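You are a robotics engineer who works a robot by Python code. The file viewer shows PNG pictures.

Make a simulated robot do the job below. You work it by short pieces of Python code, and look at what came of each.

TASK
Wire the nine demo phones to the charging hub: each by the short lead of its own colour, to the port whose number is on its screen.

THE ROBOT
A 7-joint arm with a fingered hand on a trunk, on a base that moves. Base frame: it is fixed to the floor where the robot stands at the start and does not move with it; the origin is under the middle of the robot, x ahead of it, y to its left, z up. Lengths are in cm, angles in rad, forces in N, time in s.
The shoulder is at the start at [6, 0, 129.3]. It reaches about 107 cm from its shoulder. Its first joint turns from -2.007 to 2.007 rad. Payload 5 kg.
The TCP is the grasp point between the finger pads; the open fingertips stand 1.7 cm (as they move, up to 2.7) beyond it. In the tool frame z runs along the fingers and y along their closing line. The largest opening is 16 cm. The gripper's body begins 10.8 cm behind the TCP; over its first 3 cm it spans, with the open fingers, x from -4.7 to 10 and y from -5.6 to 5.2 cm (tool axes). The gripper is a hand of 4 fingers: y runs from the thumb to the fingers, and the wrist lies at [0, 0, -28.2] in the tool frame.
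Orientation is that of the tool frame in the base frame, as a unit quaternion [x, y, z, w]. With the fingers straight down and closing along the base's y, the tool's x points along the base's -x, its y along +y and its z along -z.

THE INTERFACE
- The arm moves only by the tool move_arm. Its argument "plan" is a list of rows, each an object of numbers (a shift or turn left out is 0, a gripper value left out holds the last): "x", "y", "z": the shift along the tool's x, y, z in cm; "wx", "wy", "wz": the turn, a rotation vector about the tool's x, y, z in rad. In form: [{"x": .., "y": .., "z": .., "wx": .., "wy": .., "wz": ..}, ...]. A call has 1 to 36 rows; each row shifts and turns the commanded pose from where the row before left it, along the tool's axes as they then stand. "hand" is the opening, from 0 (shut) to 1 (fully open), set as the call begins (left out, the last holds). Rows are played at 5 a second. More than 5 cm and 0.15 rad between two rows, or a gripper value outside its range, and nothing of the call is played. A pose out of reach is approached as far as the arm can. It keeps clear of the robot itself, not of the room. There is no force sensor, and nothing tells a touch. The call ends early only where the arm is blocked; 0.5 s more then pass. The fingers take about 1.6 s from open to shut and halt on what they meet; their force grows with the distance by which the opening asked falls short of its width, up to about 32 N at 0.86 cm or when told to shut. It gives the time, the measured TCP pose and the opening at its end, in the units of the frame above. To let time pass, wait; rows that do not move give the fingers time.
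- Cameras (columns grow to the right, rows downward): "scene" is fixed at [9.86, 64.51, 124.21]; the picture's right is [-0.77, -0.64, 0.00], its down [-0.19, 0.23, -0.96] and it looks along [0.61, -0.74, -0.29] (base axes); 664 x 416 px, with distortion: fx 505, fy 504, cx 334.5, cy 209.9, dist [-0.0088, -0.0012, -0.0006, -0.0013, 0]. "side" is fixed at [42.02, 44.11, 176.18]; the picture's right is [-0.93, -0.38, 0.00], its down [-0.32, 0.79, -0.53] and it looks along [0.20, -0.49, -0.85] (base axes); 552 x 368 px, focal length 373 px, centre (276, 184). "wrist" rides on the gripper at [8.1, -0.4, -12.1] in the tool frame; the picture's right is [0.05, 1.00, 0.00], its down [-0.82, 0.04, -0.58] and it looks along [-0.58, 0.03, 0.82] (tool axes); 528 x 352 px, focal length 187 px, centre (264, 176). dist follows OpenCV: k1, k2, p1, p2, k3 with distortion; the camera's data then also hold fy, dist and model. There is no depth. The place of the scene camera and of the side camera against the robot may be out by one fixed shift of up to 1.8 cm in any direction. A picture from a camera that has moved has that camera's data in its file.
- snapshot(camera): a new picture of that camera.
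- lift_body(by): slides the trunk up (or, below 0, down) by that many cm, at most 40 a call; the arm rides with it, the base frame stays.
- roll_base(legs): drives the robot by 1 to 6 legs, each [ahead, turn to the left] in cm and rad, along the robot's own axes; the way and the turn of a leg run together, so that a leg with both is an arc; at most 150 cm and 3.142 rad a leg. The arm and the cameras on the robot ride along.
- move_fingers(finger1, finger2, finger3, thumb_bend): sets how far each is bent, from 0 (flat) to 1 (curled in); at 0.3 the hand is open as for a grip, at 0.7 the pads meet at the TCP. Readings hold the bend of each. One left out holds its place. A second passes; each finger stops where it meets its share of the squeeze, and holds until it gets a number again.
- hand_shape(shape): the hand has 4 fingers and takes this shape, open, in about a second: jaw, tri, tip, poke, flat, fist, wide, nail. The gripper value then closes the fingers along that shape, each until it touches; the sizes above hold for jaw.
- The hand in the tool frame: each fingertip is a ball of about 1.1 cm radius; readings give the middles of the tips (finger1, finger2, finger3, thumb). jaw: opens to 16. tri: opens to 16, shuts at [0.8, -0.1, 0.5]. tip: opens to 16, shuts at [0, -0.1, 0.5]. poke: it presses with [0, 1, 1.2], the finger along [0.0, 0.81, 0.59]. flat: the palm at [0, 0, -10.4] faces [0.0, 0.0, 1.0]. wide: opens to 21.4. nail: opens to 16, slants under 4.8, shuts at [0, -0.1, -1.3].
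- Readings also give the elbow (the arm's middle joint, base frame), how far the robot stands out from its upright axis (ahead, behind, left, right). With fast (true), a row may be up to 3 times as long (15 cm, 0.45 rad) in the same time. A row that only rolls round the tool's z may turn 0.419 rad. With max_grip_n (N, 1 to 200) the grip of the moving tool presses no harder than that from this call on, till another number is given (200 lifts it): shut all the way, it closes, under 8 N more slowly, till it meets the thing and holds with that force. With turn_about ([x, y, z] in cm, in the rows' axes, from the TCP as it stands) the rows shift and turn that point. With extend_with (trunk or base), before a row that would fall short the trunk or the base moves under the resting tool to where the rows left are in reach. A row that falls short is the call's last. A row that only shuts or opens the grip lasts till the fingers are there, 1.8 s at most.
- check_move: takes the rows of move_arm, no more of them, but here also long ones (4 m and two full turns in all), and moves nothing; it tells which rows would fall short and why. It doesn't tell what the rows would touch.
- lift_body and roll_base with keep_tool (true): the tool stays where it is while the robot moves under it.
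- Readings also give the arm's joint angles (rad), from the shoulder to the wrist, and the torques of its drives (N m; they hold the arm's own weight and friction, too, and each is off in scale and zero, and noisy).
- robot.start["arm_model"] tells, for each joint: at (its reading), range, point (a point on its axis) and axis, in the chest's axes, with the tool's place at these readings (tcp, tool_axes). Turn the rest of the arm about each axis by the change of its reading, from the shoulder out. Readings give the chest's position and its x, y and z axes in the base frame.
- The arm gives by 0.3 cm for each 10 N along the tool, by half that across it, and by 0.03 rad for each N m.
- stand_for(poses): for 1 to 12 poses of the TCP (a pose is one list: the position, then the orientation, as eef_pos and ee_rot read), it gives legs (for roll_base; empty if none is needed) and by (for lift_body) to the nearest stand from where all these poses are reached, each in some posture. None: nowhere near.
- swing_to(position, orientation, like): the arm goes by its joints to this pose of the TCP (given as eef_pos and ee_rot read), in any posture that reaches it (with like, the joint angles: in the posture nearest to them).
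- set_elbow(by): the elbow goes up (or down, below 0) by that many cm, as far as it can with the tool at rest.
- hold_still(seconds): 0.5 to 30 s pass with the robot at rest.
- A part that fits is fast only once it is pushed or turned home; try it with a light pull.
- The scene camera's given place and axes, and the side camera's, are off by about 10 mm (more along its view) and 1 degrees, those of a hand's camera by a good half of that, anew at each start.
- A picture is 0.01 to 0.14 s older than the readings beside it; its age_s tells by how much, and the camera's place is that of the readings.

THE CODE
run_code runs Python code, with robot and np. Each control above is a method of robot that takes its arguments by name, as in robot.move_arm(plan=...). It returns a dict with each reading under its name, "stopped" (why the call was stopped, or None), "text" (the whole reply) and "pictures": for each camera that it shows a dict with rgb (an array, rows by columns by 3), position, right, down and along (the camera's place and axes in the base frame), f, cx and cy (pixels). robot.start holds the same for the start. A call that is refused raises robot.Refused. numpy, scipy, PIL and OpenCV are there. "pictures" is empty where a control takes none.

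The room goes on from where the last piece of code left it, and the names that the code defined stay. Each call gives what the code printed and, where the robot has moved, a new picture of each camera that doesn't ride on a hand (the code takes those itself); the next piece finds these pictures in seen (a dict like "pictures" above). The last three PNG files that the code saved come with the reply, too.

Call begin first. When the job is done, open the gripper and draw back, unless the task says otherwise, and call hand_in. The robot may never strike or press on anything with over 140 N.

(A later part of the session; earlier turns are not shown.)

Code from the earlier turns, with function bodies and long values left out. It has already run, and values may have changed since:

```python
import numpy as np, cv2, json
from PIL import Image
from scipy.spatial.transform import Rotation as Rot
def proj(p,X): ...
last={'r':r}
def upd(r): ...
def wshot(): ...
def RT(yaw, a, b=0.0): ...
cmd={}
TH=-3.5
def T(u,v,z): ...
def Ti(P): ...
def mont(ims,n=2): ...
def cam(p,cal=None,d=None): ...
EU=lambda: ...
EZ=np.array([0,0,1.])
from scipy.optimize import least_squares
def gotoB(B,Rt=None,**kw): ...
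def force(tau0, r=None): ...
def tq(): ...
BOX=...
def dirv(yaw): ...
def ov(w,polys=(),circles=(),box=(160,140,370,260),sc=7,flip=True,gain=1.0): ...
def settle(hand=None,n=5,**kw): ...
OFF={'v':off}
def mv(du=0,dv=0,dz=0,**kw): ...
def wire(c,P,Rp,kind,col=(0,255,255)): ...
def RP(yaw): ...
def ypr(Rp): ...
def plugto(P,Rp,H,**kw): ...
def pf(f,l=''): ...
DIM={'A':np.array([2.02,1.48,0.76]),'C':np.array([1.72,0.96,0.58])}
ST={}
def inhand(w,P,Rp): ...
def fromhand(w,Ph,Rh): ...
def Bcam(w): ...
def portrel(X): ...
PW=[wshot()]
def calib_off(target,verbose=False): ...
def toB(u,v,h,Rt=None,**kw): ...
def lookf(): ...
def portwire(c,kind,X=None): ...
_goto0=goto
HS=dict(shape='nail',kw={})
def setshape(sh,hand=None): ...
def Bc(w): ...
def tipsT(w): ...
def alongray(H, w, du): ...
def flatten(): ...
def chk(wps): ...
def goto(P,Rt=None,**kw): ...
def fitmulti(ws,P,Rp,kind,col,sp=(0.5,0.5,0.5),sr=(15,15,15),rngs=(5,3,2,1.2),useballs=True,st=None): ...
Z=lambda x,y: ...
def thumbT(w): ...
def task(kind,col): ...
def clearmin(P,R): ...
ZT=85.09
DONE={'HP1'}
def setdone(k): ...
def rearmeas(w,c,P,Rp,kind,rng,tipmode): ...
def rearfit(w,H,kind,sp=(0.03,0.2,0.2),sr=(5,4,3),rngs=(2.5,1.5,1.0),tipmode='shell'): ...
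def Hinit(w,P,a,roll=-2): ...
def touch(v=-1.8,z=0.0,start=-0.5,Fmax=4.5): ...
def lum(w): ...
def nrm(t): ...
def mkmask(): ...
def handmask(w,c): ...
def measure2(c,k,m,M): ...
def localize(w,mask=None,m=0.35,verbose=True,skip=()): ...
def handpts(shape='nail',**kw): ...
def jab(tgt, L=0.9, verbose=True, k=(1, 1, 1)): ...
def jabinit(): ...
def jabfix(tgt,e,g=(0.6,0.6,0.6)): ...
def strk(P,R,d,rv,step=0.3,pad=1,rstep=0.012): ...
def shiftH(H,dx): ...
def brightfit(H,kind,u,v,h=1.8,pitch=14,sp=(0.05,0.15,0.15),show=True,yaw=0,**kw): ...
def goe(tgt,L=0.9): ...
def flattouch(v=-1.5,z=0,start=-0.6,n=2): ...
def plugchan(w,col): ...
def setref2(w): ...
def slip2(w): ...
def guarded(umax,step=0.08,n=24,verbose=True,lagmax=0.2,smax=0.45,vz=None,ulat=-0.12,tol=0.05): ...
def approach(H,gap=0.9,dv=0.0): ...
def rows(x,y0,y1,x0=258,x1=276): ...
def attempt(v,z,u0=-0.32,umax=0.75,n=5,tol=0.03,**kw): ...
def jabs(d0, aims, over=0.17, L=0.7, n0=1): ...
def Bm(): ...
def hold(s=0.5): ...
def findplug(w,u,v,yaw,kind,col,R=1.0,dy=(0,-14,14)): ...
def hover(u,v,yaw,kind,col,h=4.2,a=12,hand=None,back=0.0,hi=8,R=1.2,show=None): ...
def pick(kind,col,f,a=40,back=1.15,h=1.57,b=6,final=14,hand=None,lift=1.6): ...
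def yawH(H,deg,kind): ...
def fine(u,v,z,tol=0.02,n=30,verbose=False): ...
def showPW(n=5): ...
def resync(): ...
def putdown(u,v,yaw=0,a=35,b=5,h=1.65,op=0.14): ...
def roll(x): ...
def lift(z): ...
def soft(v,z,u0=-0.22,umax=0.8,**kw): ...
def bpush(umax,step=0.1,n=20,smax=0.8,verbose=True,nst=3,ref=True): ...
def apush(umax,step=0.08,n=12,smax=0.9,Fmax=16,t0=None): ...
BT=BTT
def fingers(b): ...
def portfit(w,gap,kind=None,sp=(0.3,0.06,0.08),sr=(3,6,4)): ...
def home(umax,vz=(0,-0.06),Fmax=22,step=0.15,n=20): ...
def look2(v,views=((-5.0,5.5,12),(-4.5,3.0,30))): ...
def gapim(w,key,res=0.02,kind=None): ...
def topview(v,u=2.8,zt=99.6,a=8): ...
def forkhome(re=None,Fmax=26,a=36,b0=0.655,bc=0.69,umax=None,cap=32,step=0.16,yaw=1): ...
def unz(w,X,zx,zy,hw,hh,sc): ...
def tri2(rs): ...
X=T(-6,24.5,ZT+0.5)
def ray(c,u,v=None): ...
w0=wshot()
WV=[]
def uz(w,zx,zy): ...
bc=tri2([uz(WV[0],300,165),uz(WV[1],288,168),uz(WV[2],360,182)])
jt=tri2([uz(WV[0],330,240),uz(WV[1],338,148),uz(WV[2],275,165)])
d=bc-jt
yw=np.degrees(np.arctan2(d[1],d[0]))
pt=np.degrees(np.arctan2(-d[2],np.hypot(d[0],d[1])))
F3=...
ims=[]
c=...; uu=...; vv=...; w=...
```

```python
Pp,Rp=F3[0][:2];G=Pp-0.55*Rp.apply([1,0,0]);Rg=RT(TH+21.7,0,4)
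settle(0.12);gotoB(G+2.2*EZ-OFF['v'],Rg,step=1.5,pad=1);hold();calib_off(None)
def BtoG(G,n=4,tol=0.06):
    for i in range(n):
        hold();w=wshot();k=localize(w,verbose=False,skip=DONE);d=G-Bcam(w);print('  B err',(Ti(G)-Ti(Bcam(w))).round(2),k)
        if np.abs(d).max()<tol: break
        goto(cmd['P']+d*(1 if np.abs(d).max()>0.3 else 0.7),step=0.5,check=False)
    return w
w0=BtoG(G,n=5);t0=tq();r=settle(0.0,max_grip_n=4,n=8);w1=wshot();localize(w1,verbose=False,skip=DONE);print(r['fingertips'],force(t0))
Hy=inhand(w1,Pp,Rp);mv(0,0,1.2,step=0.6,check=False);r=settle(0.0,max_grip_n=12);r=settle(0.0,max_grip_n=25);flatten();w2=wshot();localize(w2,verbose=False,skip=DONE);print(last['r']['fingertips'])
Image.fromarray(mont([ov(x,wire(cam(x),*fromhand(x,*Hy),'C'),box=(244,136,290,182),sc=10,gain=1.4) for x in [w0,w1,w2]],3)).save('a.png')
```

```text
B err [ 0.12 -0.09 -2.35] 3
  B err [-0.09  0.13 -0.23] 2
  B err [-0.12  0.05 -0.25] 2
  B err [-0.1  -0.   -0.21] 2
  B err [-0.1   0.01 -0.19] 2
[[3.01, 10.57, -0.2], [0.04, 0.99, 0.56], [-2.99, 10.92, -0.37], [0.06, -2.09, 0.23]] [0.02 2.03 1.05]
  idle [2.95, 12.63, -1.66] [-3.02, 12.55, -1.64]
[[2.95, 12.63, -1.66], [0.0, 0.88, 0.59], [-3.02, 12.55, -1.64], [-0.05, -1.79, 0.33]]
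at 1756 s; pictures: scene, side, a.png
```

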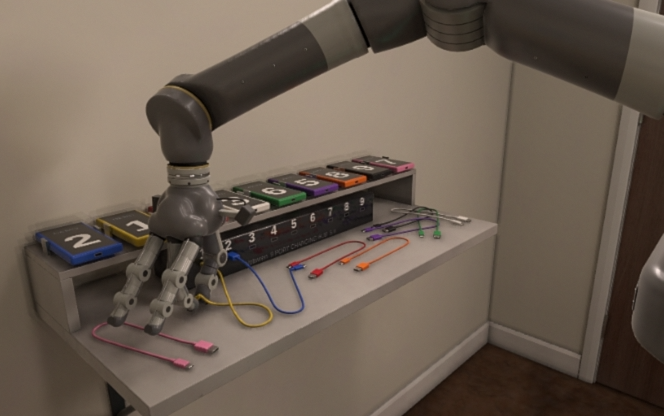

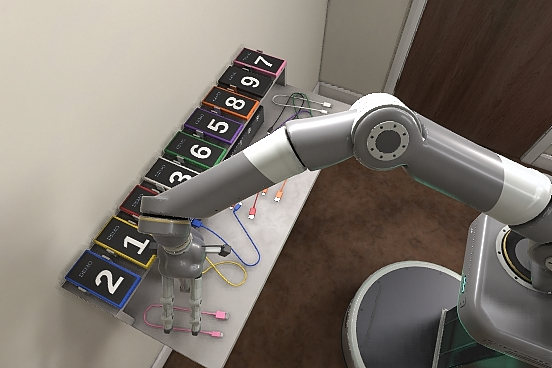

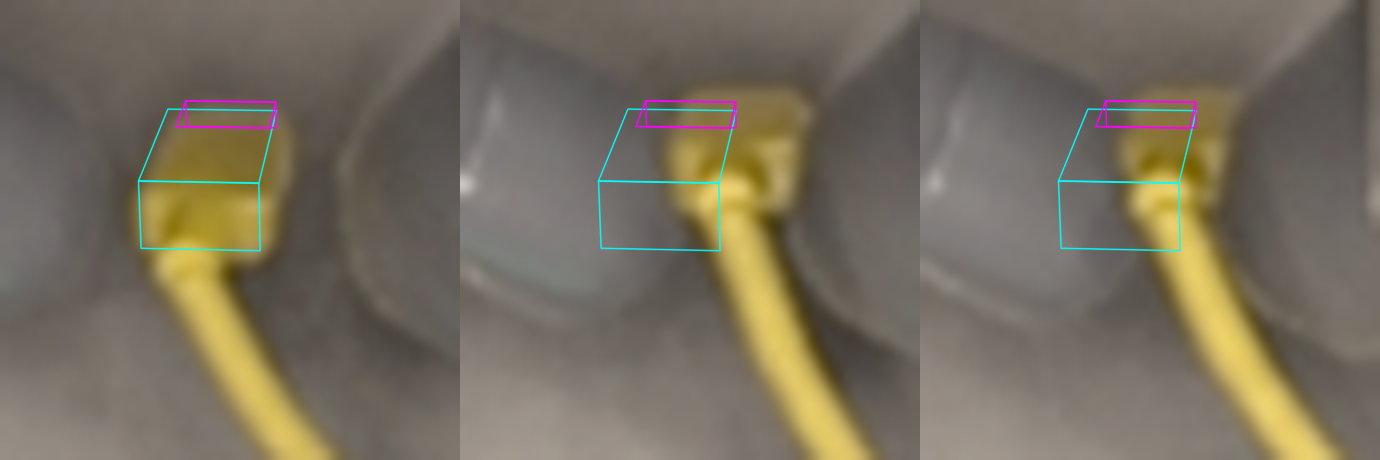

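```python
def pinchH(w,rel,back=0.55,kind='C'):
    t=w['tips'];mid=np.array([0,(t[1][1]-1.0+t[3][1]+1.2)/2,(t[1][2]+t[3][2])/2]);Rh=RT(0,rel,4).inv();return mid+Rh.apply([back,0,0]),Rh
def showfit(w,f,kind,name='z1.png',sc=12):
    c=cam(w);u,v=np.int32(proj(c,f[0]));bx=(u-18,v-18,u+18,v+18)
    Image.fromarray(mont([ov(w,[],box=bx,sc=sc,gain=1.4),ov(lum(w),[],box=bx,sc=sc,gain=1.4),ov(w,wire(c,f[0],f[1],kind),box=bx,sc=sc,gain=1.4)],3)).save(name)
resync();Hy=pinchH(w2,46);plugto(T(-8,26,ZT+4.5),RP(10)*Rot.from_euler('y',25,degrees=True),Hy,step=1,rstep=0.07,pad=1);hold();w=calib_off(None)
f=rearfit(w,Hy,'C',sp=(0.08,0.2,0.3),sr=(6,6,6),tipmode='front',rngs=(3,2,1.2));pf(f);showfit(w,f,'C');Hy=inhand(w,*f[:2]);print(Hy[0],last['r']['fingertips'])
```

```text
edges {'topL': (0.04, 1), 'rearL': (0.46, 1), 'rearR': (-0.03, 1), 'front': (-0.0, 8)}
 [-7.85 25.95 90.01] [ 10.13 -23.27  -0.13] rms 0.15 n 11 dx [ 0.   -0.04  0.26  0.1  -1.96 -0.3 ]
[-0.57 -0.37  0.68] [[2.95, 12.63, -1.66], [0.0, 0.88, 0.59], [-3.02, 12.55, -1.64], [-0.05, -1.79, 0.33]]
at 1759 s; pictures: scene, side, z1.png
```

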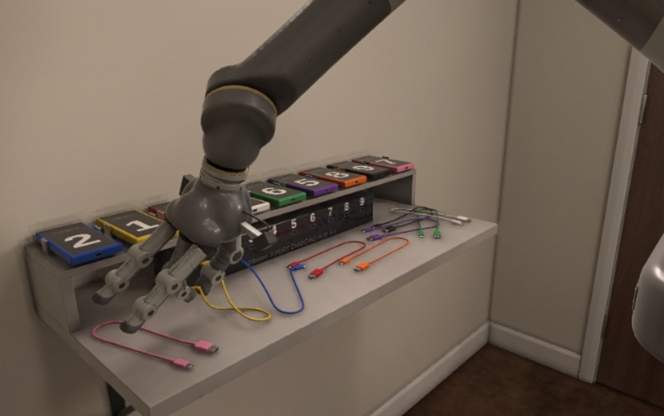

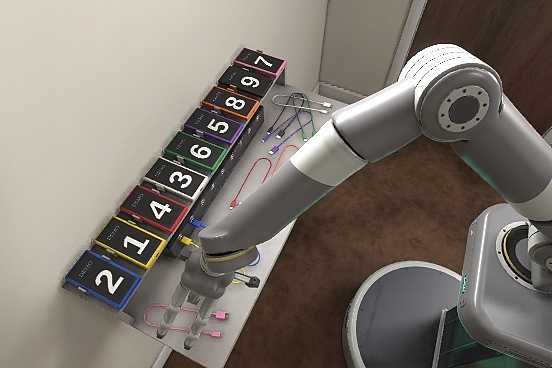

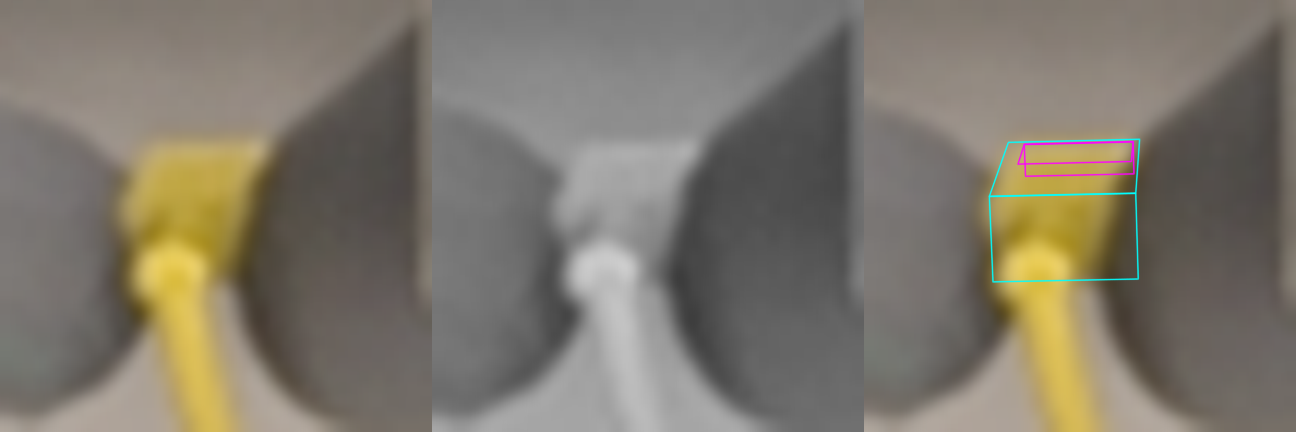

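```python
def kpf(w,H,pts,sp=(0.05,0.3,0.3),sr=(0.3,10,10)):
    c=cam(w);P0,R0=fromhand(w,*H);sig=np.concatenate([sp,np.radians(sr)]);get=lambda x:(P0+R0.apply(x[:3]),R0*Rot.from_rotvec(x[3:]))
    A=np.array([p[0] for p in pts],float);U=np.array([p[1] for p in pts],float)
    x=least_squares(lambda y:np.concatenate([((proj(c,get(y*sig)[0]+get(y*sig)[1].apply(A))-U)/0.2).ravel(),y]),np.zeros(6)).x*sig
    print('  kp dx',x[:3].round(2),np.degrees(x[3:]).round(1));return inhand(w,*get(x))
u_,v_=np.int32(proj(cam(w),f[0]));Z=lambda zx,zy:(u_+18-zx/12,v_+18-zy/12)
Hy=kpf(w,Hy,[((0.82,0,0.27),Z(207,141.5)),((-1.87,0,0),Z(172,272))]);ST['wb']=w
plugto(T(-8,25.7,ZT+10.5),RP(0),Hy,step=1.2,rstep=0.07,pad=1)
approach(Hy,gap=0.8,dv=-1.2);print(ST['w']['ob'],tipsT(ST['w']))
Image.fromarray(ST['w']['rgb'][::-1,::-1]).resize((1056,704)).save('a.png')
```

```text
kp dx [0.   0.05 0.03] [ 0.   0.4 -2.2]
  tool b,a,yaw [ 4.6 44.4  0.7]
  at [-0.68 -1.23  0.04] 7 [ 0.17 -0.01 -0.18]
['H1', 'Pblue', 'H2', 'H3', 'HP3', 'HP4', 'Pwhite'] [[-5.71, 37.24, 10.72], [-1.51, 25.65, 10.42], [-1.42, 37.08, 14.87], [-1.54, 22.97, 10.46]]
at 1763 s; pictures: scene, side, a.png
```

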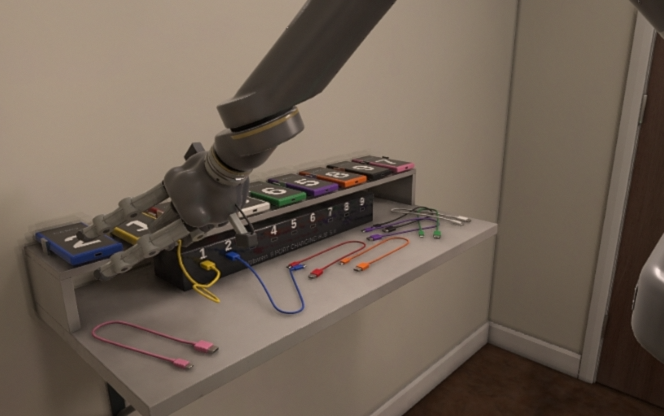

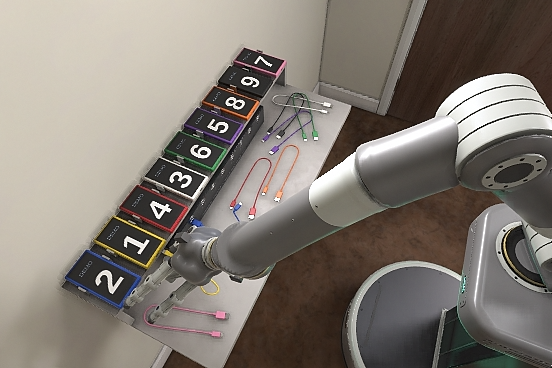

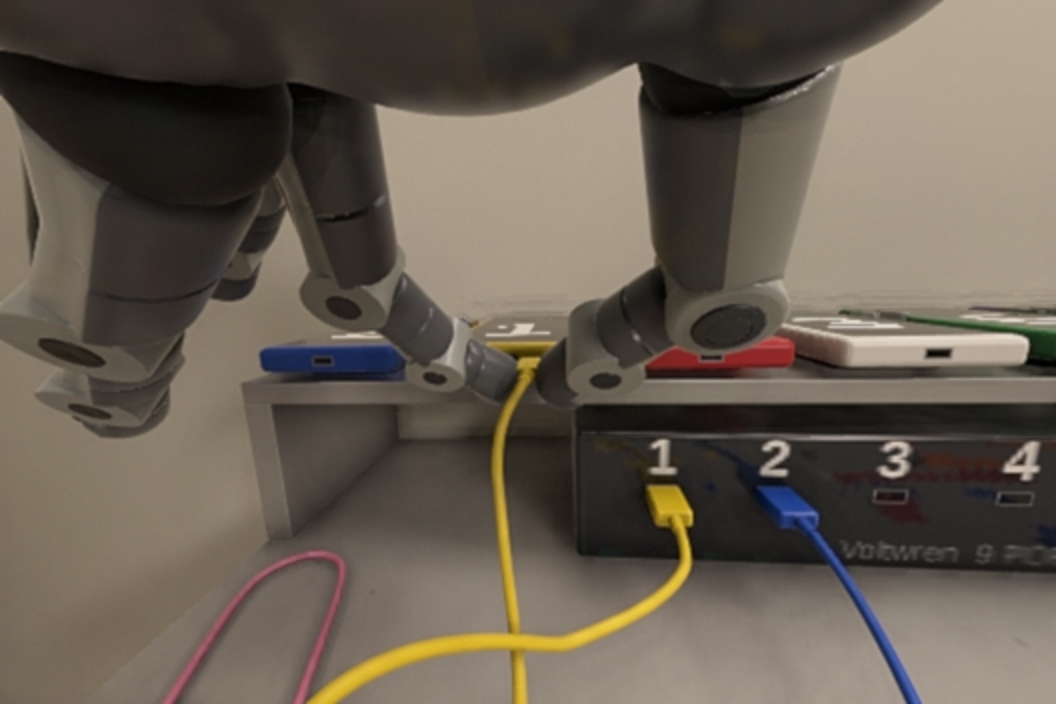

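```python
wa=ST['w'];fine(-0.4,-1.2,0,tol=0.08);why,L=bpush(0.7,smax=1.0,nst=2);wb_=ST['w'];roll(-0.7)
Image.fromarray(mont([ov(x,wire(cam(x),*fromhand(x,*Hy),'C')[:2]+portwire(cam(x),'C'),box=(244,148,284,184),sc=11,gain=1.5) for x in [ST['wb'],wa,wb_]],3)).save('a.png')
```

```text
fine r [-0.5  -1.25  0.04]
   slip [-0.44 -1.22 0.09|-0.1 -1.3]
at 1765 s; pictures: scene, side, a.png
```

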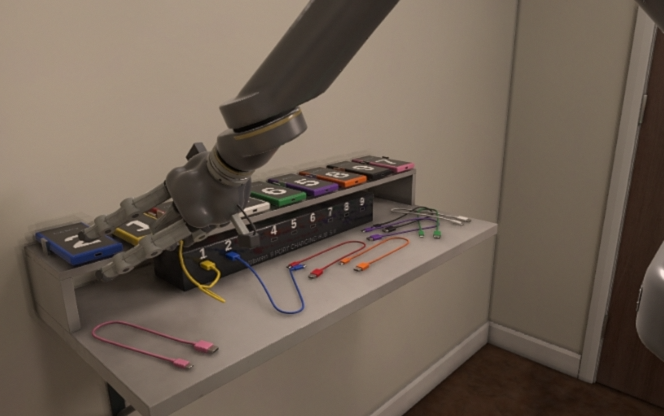

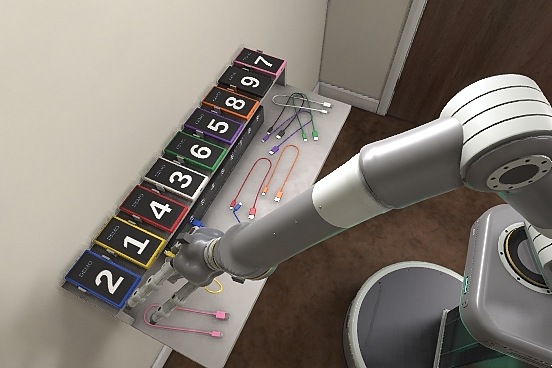

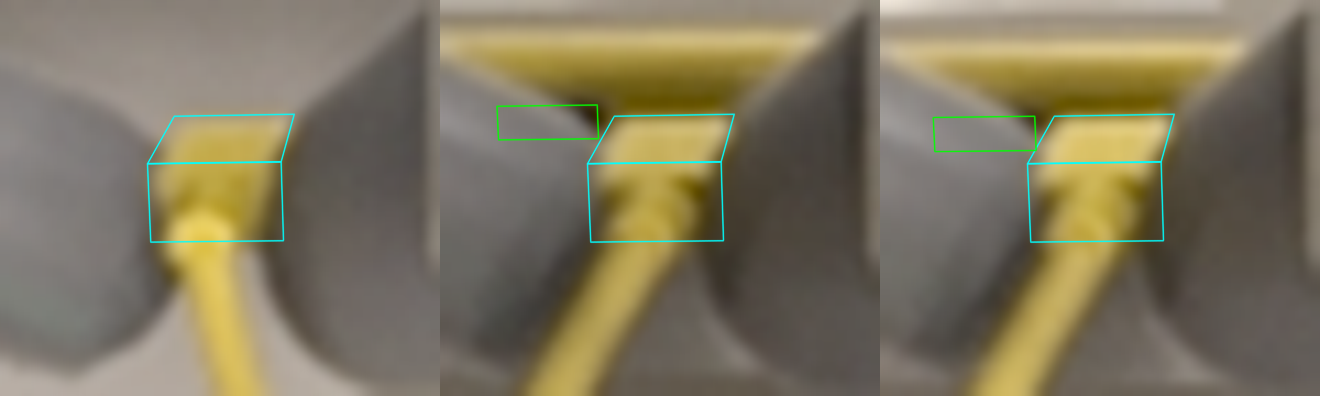

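```python
fine(-0.4,-1.2,0,tol=0.08);why,L=bpush(0.7,smax=9,nst=2);d0=L[-1,0];roll(-0.7)
if why=='stall':
    Hy0=Hy;Hy=alongray(Hy,ST['wb'],-d0);ST['H']=Hy
    mv(0,1.2,0,check=False);why,L=soft(0,0,smax=9,stall=0) if False else (fine(-0.25,0,0) and bpush(0.6,smax=9))
showPW(6)
```

```text
fine M [-0.41 -1.18  0.01]
   stall [-0.30 -1.16 0.02|-0.0 -0.4] [-0.21 -1.16 0.03|-0.1 -0.5] [-0.11 -1.16 0.04|-0.1 -0.4] [-0.04 -1.15 0.02|-0.0 0.2] [-0.02 -1.14 0.02|0.0 0.1] [-0.02 -1.13 0.02|-0.0 0.1]
  fine M [-0.3  -0.02  0.01]
   stall [-0.24 -0.01 0.08|-0.0 -0.4] [-0.08 -0.01 -0.01|-0.0 0.4] [-0.03 -0.01 0.02|-0.3 -0.1] [0.01 0.01 0.03|-0.4 -0.3] [0.04 0.02 -0.04|0.0 -0.3] [0.08 0.04 -0.07|0.2 -0.2] [0.10 0.05 -0.09|0.3 -0.3] [0.11 0.06 -0.11|0.4 -0.7] [0.11 0.08 -0.15|0.8 -0.4]
at 1780 s; pictures: scene, side, a.png
```

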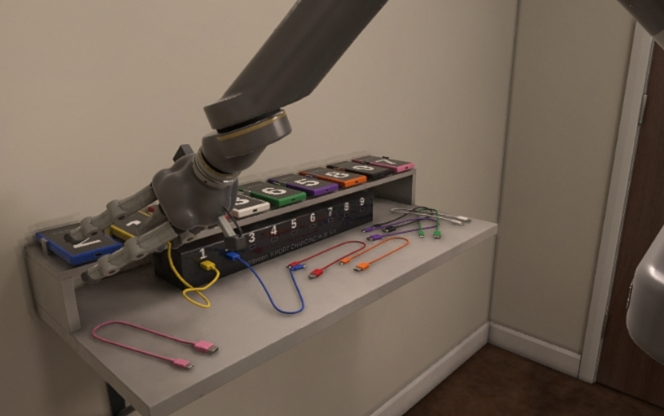

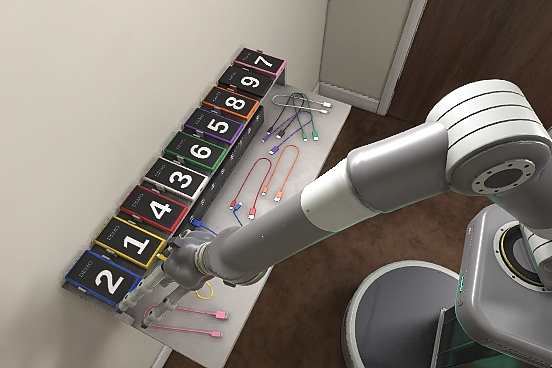

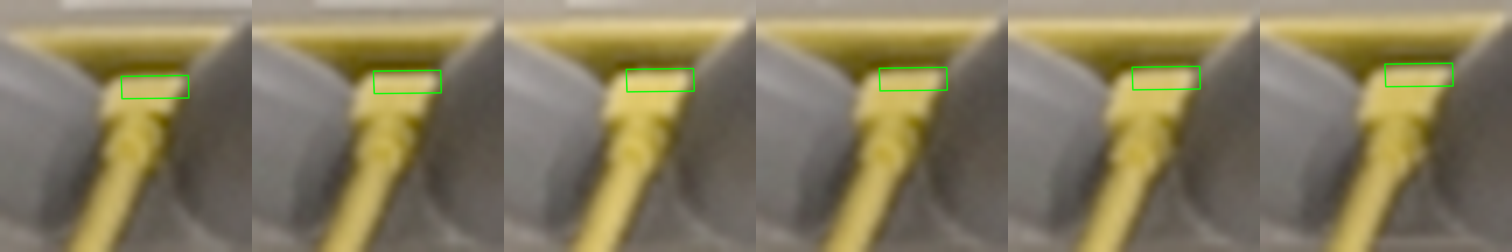

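```python
def apush(umax,step=0.08,n=12,smax=0.9,Fmax=16,t0=None,vz=None,gain=0.5):
    t0=tq() if t0 is None else t0;PW.clear();PW.append(ST['w']);L=[];why='n';ST['t0']=t0;e=ST['e']
    for i in range(n):
        c=np.zeros(2) if vz is None else np.clip(gain*(np.array(vz)-e[1:]),-0.06,0.06)
        mv(step,c[0],c[1],check=False);w,e=lookf();s_=slip2(w);F=force(t0);PW.append(w);L.append((*e,s_[0],s_[1],*F))
        if abs(s_[1])>smax or s_[0]<-1.5*smax: why='slip';break
        if e[0]>umax: why='far';break
        if F[0]>Fmax: why='force';break
    print('  ',why,' '.join('[%.2f %.2f %.2f|%.1f %.1f|%.0f %.0f %.0f]'%l for l in L));return why,np.array(L)
mv(0,-0.03,0.1,check=False);hold();w,e=lookf();print(e)
why,L=apush(0.72,step=0.1,n=14,smax=9,Fmax=20,vz=(0.02,-0.02));showPW(7);print(tipsT(ST['w']))
```

```text
[ 0.12  0.08 -0.13]
   far [0.10 0.06 -0.09|0.3 0.0|0 -1 0] [0.14 0.04 0.01|-0.4 0.1|-0 -3 3] [0.19 0.05 -0.01|-0.2 0.6|3 -1 2] [0.21 0.04 -0.03|-0.1 -0.3|5 -2 2] [0.27 0.02 -0.04|-0.1 -0.1|4 -3 2] [0.32 0.01 -0.02|-0.2 0.5|6 -1 2] [0.38 0.03 -0.03|-0.1 0.1|9 -1 1] [0.48 0.04 -0.07|-0.1 0.1|5 -2 4] [0.47 0.04 -0.07|-0.1 -0.2|8 -3 3] [0.69 0.03 -0.01|-0.5 0.6|8 -1 1] [0.75 0.03 -0.01|-0.5 0.4|9 -1 2]
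[[-4.32, 38.5, 10.7], [-0.11, 26.92, 10.38], [-0.02, 38.34, 14.84], [-0.14, 24.23, 10.42]]
at 1787 s; pictures: scene, side, a.png
```

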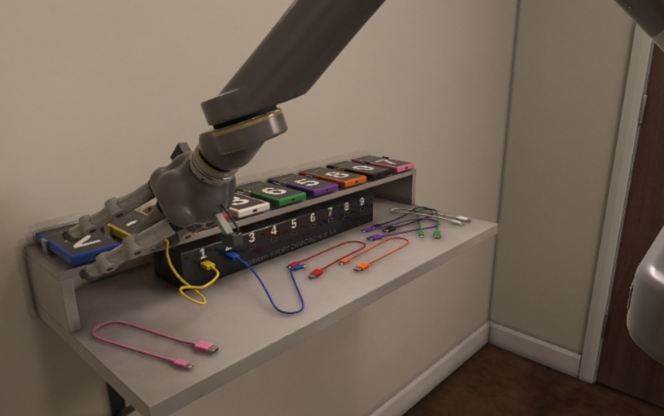

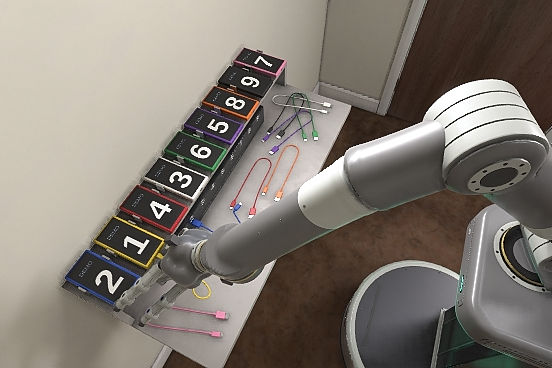

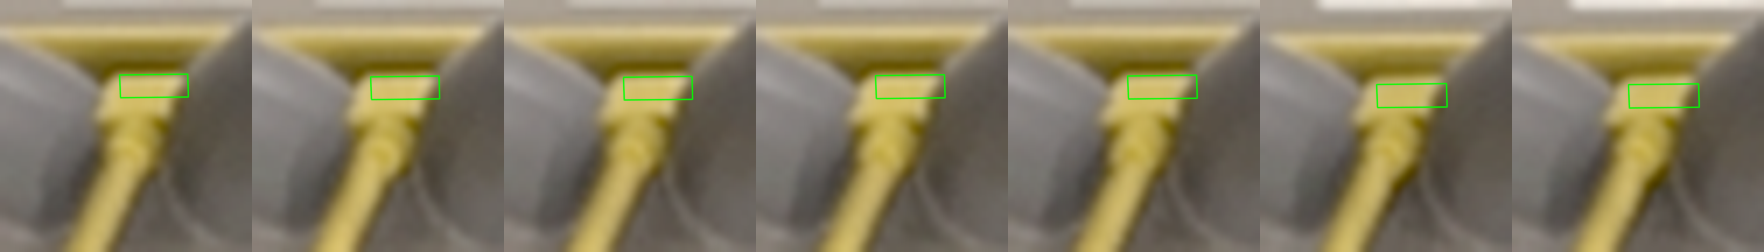

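```python
t0=ST['t0'];why,L=apush(0.98,step=0.1,n=10,smax=9,Fmax=21,vz=(0.02,-0.02),t0=t0);print(tipsT(ST['w']));showPW(7)
def pulltest(t0,F=-6,n=14):
    o=[]
    for i in range(n):
        mv(-0.15,0,0,check=False);w,e=lookf();f_=force(t0)[0];o.append('%.2f:%.0f'%(e[0],f_))
        if f_<F or e[0]<0.3: break
    print('  pull',' '.join(o));mv(0.25,0,0,check=False)
pulltest(t0)
```

```text
at [-0.45 26.   95.8 ] err [-0.88  0.15 -0.3 ] rot err(deg) [-0.05  0.42  0.24] q [-0.398, 0.703, 0.072, 1.702, -1.662, 0.354, 0.269]
at [-0.37 26.09 95.72] err [-0.89  0.25 -0.41] rot err(deg) [-0.05  0.46  0.24] q [-0.398, 0.703, 0.072, 1.7, -1.66, 0.354, 0.267]
at [-0.35 26.11 95.72] err [-0.97  0.28 -0.46] rot err(deg) [0.15 0.57 0.07] q [-0.394, 0.705, 0.075, 1.696, -1.644, 0.356, 0.251]
at [-0.36 26.14 95.72] err [-1.07  0.31 -0.52] rot err(deg) [0.04 0.68 0.03] q [-0.394, 0.705, 0.077, 1.693, -1.635, 0.36, 0.241]
   force [0.78 0.04 -0.03|-0.4 0.3|7 -1 5] [0.81 0.05 -0.04|-0.3 0.0|12 -0 3] [0.84 0.04 -0.06|-0.2 -0.2|14 -0 3] [0.86 0.03 -0.08|-0.1 -0.3|15 0 4] [0.89 0.03 -0.11|0.0 -0.3|16 -1 3] [0.94 0.01 -0.15|0.3 0.0|19 1 6] [0.94 0.04 -0.14|0.2 -0.9|21 2 6]
[[-4.08, 38.53, 10.63], [0.08, 26.93, 10.26], [0.25, 38.34, 14.74], [0.02, 24.21, 10.25]]
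at [-0.36 26.14 95.73] err [-0.92  0.3  -0.51] rot err(deg) [ 0.19  0.68 -0.03] q [-0.394, 0.705, 0.077, 1.696, -1.639, 0.358, 0.248]
  pull 0.93:15 0.92:11 0.91:9 0.90:5 0.89:2 0.87:1 0.82:-4 0.79:-6 0.78:-7
at 1793 s; pictures: scene, side, a.png
```

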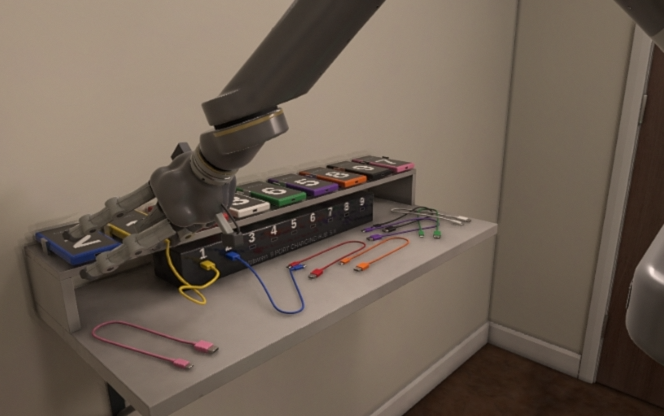

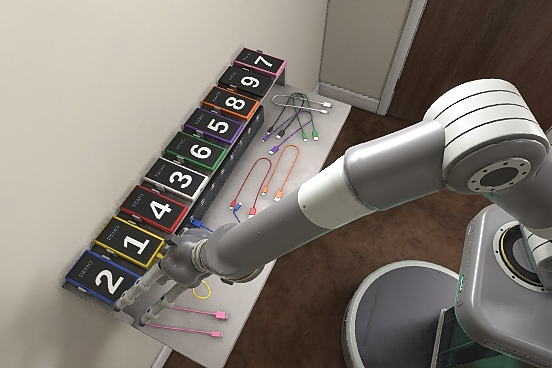

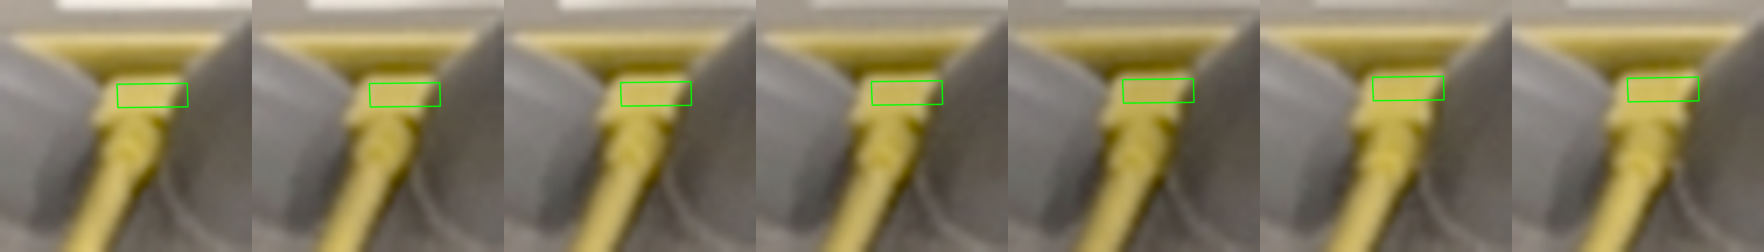

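```python
def unload():
    roll(0.02);roll(-0.02)
def letgo(b=0.63):
    unload();fingers(b);mv(-1.2,0,1.2,check=False,step=0.6);mv(-2,0,1.5,step=1.2)
letgo();setdone('Pyellow')
w,k=topview(25.7,u=1.5,zt=100.0,a=8);print(k)
Image.fromarray(np.hstack([cv2.resize(gapim(w,k_),None,fx=2,fy=2,interpolation=cv2.INTER_CUBIC) for k_ in ['Pyellow','HP1','HP2']]+[cv2.resize(w['rgb'][::-1,::-1],(633,422))])).save('a.png')
```

```text
2
at 1801 s; pictures: scene, side, a.png
```

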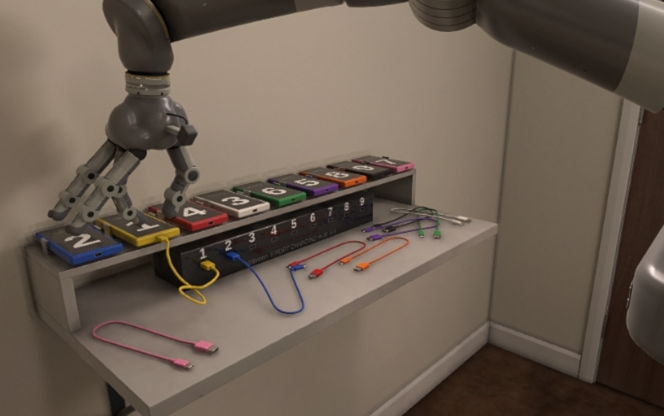

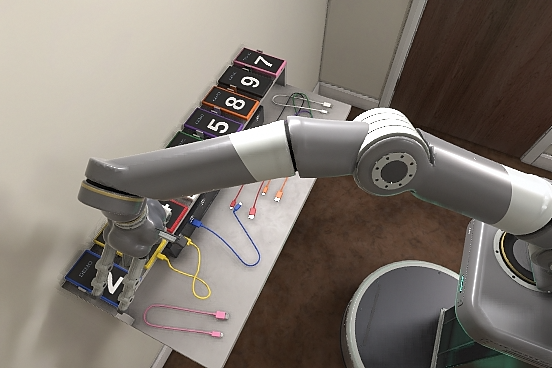

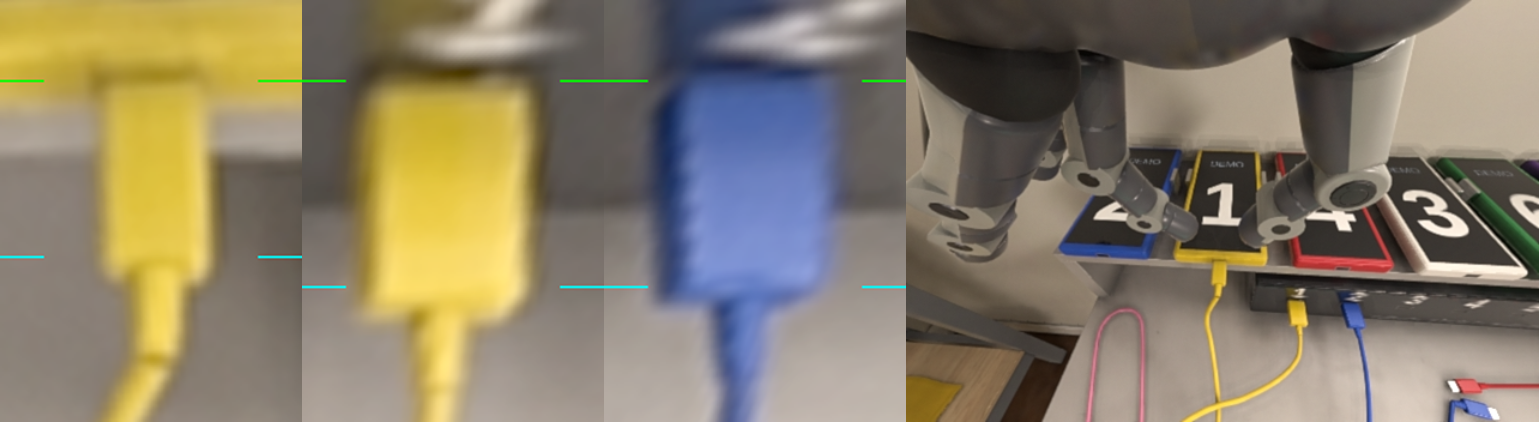

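```python
def clr(P,R,skip=()):
    L_=handpts(shape=HS['shape'],**HS['kw']);Q=Ti(np.array(P)+R.apply(np.array([l[1] for l in L_])));o={}
    for bn,b in BOX.items():
        if bn in skip: continue
        d=np.linalg.norm(np.maximum(0,np.maximum(np.array(b[0::2])-Q,Q-np.array(b[1::2]))),axis=1)-[l[2] for l in L_];i=np.argmin(d)
        if d[i]<1.5: o[bn+'/'+L_[i][0]]=round(float(d[i]),2)
    return o
task('A','yellow')
for a in (36,45,50):
    R_=RT(TH+1,a,4);print(a,clr(ST['port']-2.8*EU()-R_.apply(BT),R_,skip=('plug HP1',)))
def forkhome(re=None,Fmax=27,a=36,b0=0.655,bc=0.70,umax=None,step=0.17,yaw=1,Fstop=None):
    kind=ST['kind'];Lb=DIM[kind][0]+0.08;re=np.array([-Lb,0,0]) if re is None else re;R_=RT(TH+yaw,a,4)
    upd(robot.move_arm(plan=[{}],max_grip_n=200));fingers(b0)
    gotoB(ST['port']+(re[0]-4.0)*EU()+2.6*EZ,R_,step=2.5);gotoB(ST['port']+(re[0]-1.4)*EU()+1.8*EZ,R_,step=1.5,pad=1);calib_off(None)
    for i in range(4):
        w=wshot();k=localize(w,skip=ST['skip'],verbose=False);d=np.array([re[0]-1.4,re[1],re[2]-0.03])-portrel(Bcam(w))
        if np.abs(d[1:]).max()<0.08 and abs(d[0])<0.2: break
        mv(*(d*(1 if np.abs(d).max()>0.25 else 0.7)),step=1,pad=1,check=False)
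    r=fingers(bc);why,L=home(umax or -Lb-0.45,vz=(0,-0.03),Fmax=Fmax,step=step)
    mv(-0.9,0,0,check=False,step=0.45);letgo();return why,L
import builtins
def _quiet(fn):
    def g(*a,**k):
        global print
        print=lambda *a_,**k_:(None if (a_ and a_[0]=='at') else builtins.print(*a_,**k_))
        try: return fn(*a,**k)
        finally: print=builtins.print
    return g
_goto0=_quiet(_goto0)
goto(T(-7,18.3,101.5),RT(TH,25));why,L=forkhome(a=46)
```

```text
36 {'shelf/f3': 1.18, 'phones/f3': 1.36, 'plug HP2/thumb': 0.92, 'plug Pyellow/f3': 0.48}
45 {'plug HP2/thumb': 0.95, 'plug Pyellow/f3': 1.33}
50 {'plug HP2/thumb': 0.98}
   force [-3.51 0.07 -0.11|-2 -1 4|2.44] [-3.28 -0.06 0.07|4 -0 1|2.44] [-3.24 0.00 0.01|5 -0 1|2.32] [-3.26 0.03 -0.10|5 -1 3|2.42] [-3.15 0.09 -0.15|8 0 3|2.48] [-3.14 0.09 -0.17|11 -1 3|2.48] [-3.07 -0.12 -0.08|12 -2 2|2.34] [-3.03 -0.07 -0.10|17 -1 1|2.46] [-3.04 0.14 -0.08|15 1 5|2.55] [-2.96 0.03 -0.21|21 2 2|2.35] [-3.06 -0.10 -0.11|24 1 4|2.46] [-2.85 0.15 -0.11|29 2 3|2.58]
at 1823 s; pictures: scene, side, a.png
```

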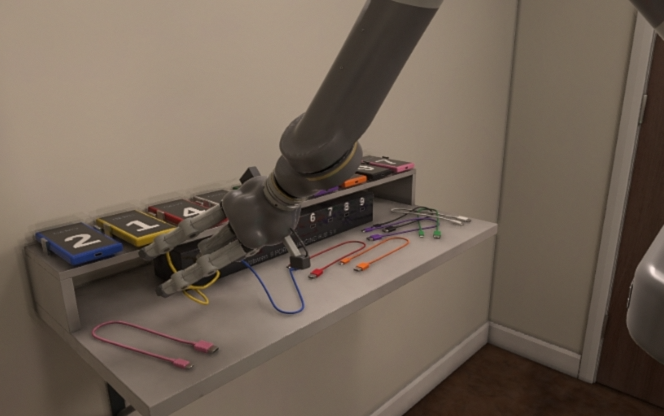

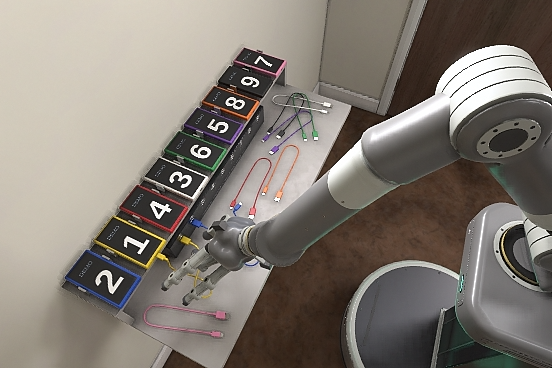

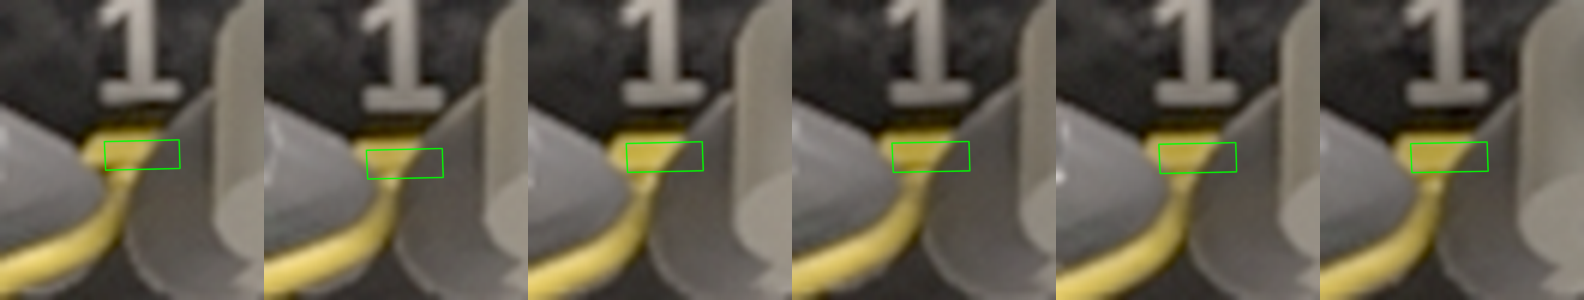

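```python
mv(-3,-1,1.5,step=1.5);toB(-12,10,14,RT(TH+40,25));setshape('nail',0.095);flatten();upd(robot.move_arm(plan=[{}],max_grip_n=32))
task('A','red');w,f=hover(-10.1,2.6,105,'A','red',hand=0.095)
H,g=pick('A','red',f,a=40,b=6,h=1.42,back=1.4,final=16);print(np.degrees(last['r']['joint angles']).round(0))
```

```text
idle [3.02, 12.62, -1.6] [-3.01, 12.54, -1.55]
hover [-10.02   2.59  85.47] [105.38  -0.     0.  ] rms 0.24 n 58 dx [ 0.   -0.   -0.    0.    0.    0.09]
near [-9.88  2.64 85.4 ] [105.27  -0.01   0.  ] rms 0.76 n 45 dx [ 0.01 -0.15 -0.07  0.    0.01 -0.11]
  B err [ 0.07 -0.1  -0.26] 0 [-0.1   0.72 -8.73]
  closed [0.03, 0.7, -1.14] [-0.02, -1.22, -1.35] [ 2.52  2.71 -5.78] [[-20.59, -3.86, 0.65], [-10.45, 1.17, 1.48], [-21.06, 1.01, 4.2], [-8.57, 1.61, 1.43]] 0
  held [[3.09, 9.52, 0.39], [0.04, 0.59, -1.21], [-2.98, 9.45, 0.39], [-0.01, -1.1, -1.56]]
  idle [2.94, 12.71, -1.72] [-2.97, 12.41, -1.39]
Traceback (most recent call last):
  File "code238", line 4, in <module>
    H,g=pick('A','red',f,a=40,b=6,h=1.42,back=1.4,final=16);print(np.degrees(last['r']['joint angles']).round(0))
        ~~~~^^^^^^^^^^^^^^^^^^^^^^^^^^^^^^^^^^^^^^^^^^^^^^^
  File "code198", line 31, in pick
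    if abs(gap-DIM[kind][1])>0.35: raise RuntimeError('odd gap %.2f'%gap)
                                   ^^^^^^^^^^^^^^^^^^^^^^^^^^^^^^^^^^^^^^
RuntimeError: odd gap 0.09
at 1857 s; pictures: scene, side, a.png
```

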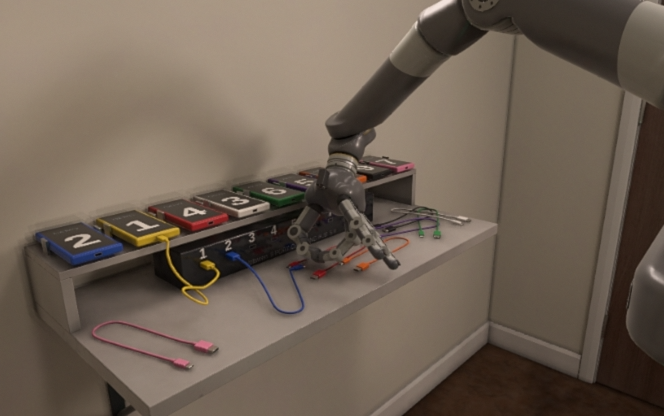

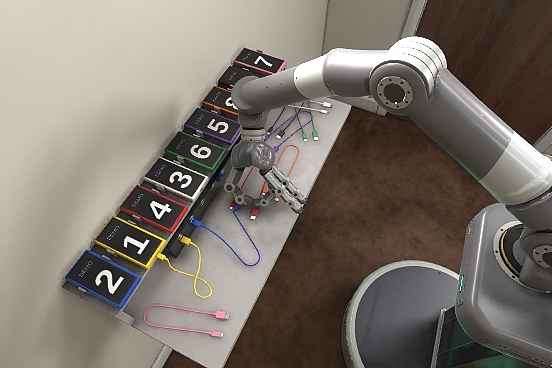

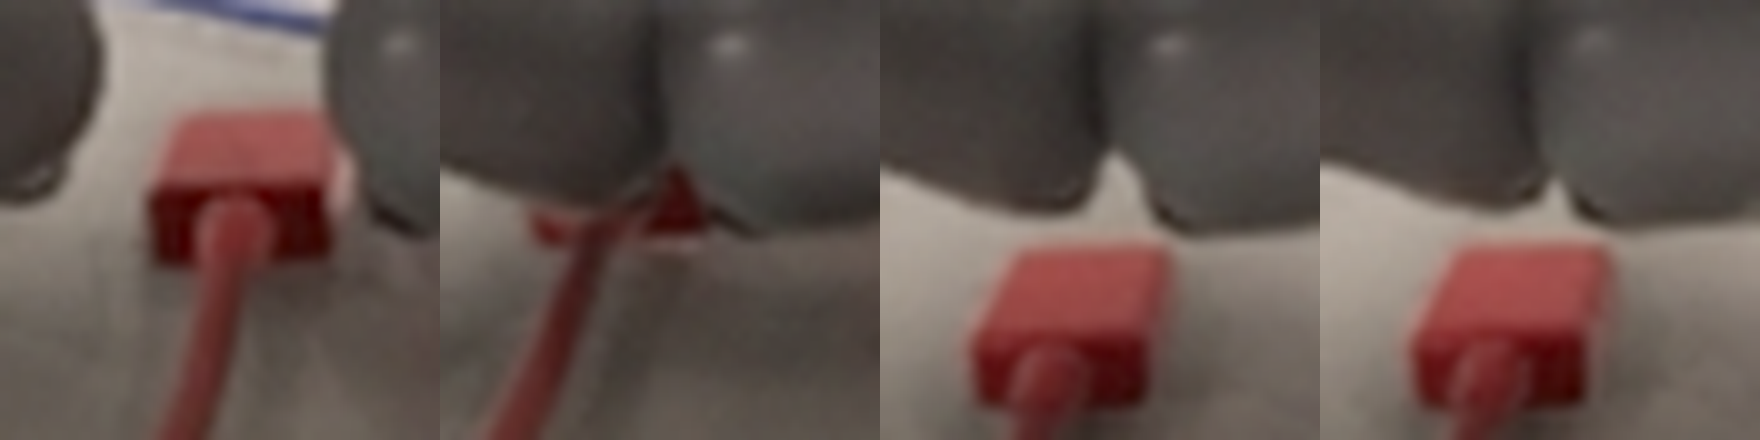

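```python
def nailpick2(f,kind,col,a=40,back=1.4,h=1.45,b=3,dyaw=0,lat=0.0,grip=4,hand=None,final=16,lift=1.6):
    hand=hand or (0.10 if kind=='A' else 0.08);Pp,Rp=f[0].copy(),f[1];yaw=ypr(Rp)[0];Rg=RT(TH+yaw+dyaw,a,b);hz=DIM[kind][2]/2-0.08
    Gat=lambda P,hh:P-back*dirv(yaw)+lat*dirv(yaw+90)+(hh-hz)*EZ
    Pp[2]=ZT+hz;settle(hand,max_grip_n=32);gotoB(Gat(Pp,3.3)-OFF['v'],Rg,step=1.5,pad=1);calib_off(None)
    gotoB(Gat(Pp,h+0.7)-OFF['v'],Rg,step=0.7,pad=1);t0=tq()
    def see(sp):
        hold();w=wshot();k=localize(w,verbose=False,skip=DONE)
        with contextlib.redirect_stdout(io.StringIO()): g=rearfit(w,inhand(w,Pp,Rp),kind,sp=sp,sr=(0.3,0.3,1),tipmode='front',rngs=(3.5,2,1.2))
        return w,g,k
    for i in range(5):
        w0,g,k=see((0.02,0.3,0.25));Pp=g[0];d=Gat(Pp,h)-Bc(w0);F=force(t0);print('  err',(T(0,0,0)*0+np.array([d@dirv(yaw),d@dirv(yaw+90),d[2]])).round(2),'k',k,'Fz %.0f'%F[2],'n',g[2]['n'],g[2]['rms'])
        if i and abs(d[2])<0.07 and np.abs(d).max()<0.15: break
        if i and F[2]<-6:
            if d[2]<-0.14: mv(0,0,2,check=False);raise RuntimeError('blocked')
            break
        goto(cmd['P']+(d if i==0 else 0.75*d),step=0.35,check=False)
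    r=settle(0.0,max_grip_n=grip,n=8);w1=wshot();localize(w1,verbose=False,skip=DONE)
    mv(dz=lift,step=0.7,pad=1,check=False);r=settle(0.0,max_grip_n=8)
    if final>8: r=settle(0.0,max_grip_n=final)
    flatten();w2=wshot();localize(w2,verbose=False,skip=DONE);ws=[w0,w1,w2];t=np.array(last['r']['fingertips']);gap=t[1][1]-t[3][1]-1.6;print('  gap %.2f'%gap,t[1],t[3])
    Ph=inhand(w0,Pp,Rp)[0];Ph[1]=(t[1][1]-0.65+t[3][1]+0.85)/2;H=(Ph,RT(0,a).inv()*Rot.from_euler('x',-1,degrees=True));ST['ws']=ws
    Image.fromarray(mont([ov(x,box=(246,140,288,182),sc=8,gain=1.4) for x in ws],3)).save('a.png')
    if abs(gap-DIM[kind][1])>0.35: raise RuntimeError('odd gap %.2f'%gap)
    return H
import contextlib,io
mv(0,0,2);w,f=hover(-10.0,2.6,105,'A','red',hand=0.11)
H=nailpick2(f,'A','red',b=3,dyaw=-8,hand=0.11)
```

```text
hover [-10.67   2.6   85.47] [101.87   0.     0.  ] rms 0.31 n 56 dx [ 0.    0.   -0.    0.   -0.    0.03]
  err [-0.09  0.09 -0.71] k 0 Fz 2 n 54 0.38
  err [ 0.03  0.   -0.07] k 0 Fz 1 n 52 0.42
  err [0.03 0.   0.05] k 1 Fz 2 n 52 0.3
  idle [2.96, 12.53, -1.59] [-3.04, 12.41, -1.36]
  gap 1.60 [ 0.    1.47 -1.08] [ 0.06 -1.73 -1.3 ]
at 1878 s; pictures: scene, side, a.png
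```

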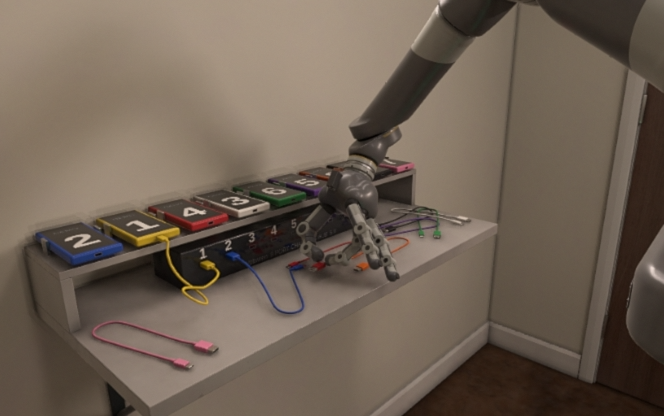

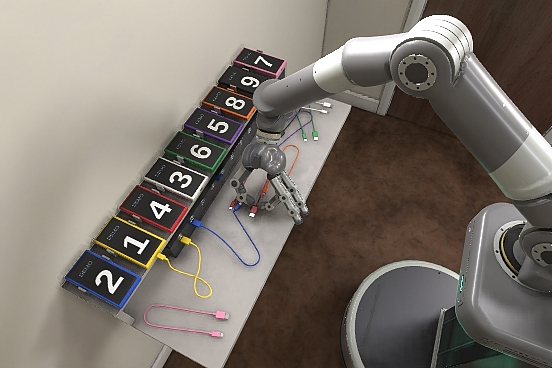

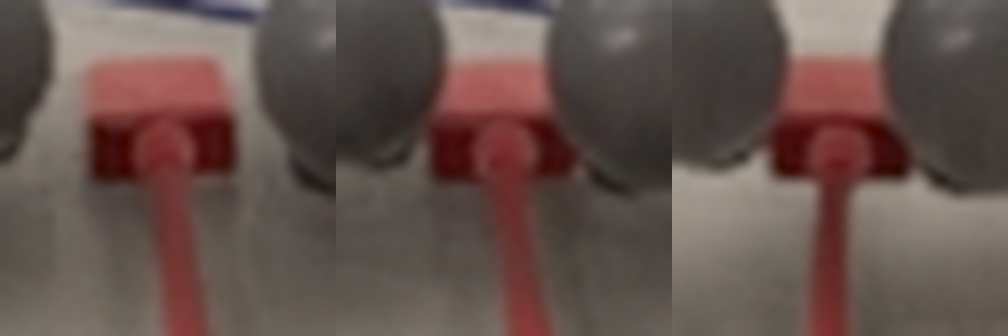

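```python
def carry(H,pts,step=1.6):
    for u,v,h,y in pts: plugto(T(u,v,ZT+h),RP(y),H,step=step,rstep=0.09)
carry(H,[(-11,2.6,6.5,95),(-10,0.5,6.5,45),(-9,-0.5,6,0)]);hold();calib_off(None)
H=brightfit(H,'A',-9.5,-0.5,h=2.4,pitch=12,sp=(0.05,0.2,0.15),sr=(5,4,6));print(H[0],last['r']['fingertips'],np.degrees(last['r']['joint angles']).round(0))
```

```text
edges {'left': (0.15, 3), 'right': (1.35, 1), 'botL': (0.03, 3), 'botR': (0.03, 3), 'rearL': (0.34, 3), 'rearR': (1.22, 2), 'tip': (-0.0, 7), 'shL': (0.0, 2)}
 [-9.48 -0.63 87.47] [  0.94 -11.7    2.45] rms 0.47 n 24 dx [ 0.01 -0.13  0.06  2.34 -1.    0.4 ]
[-0.42 -0.16  0.42] [[2.96, 12.53, -1.59], [0.03, 1.33, -1.15], [-3.04, 12.41, -1.36], [0.06, -1.73, -1.3]] [ -1.  34.  -1. 118. -22.   1. -65.]
at 1886 s; pictures: scene, side, z1.png
```

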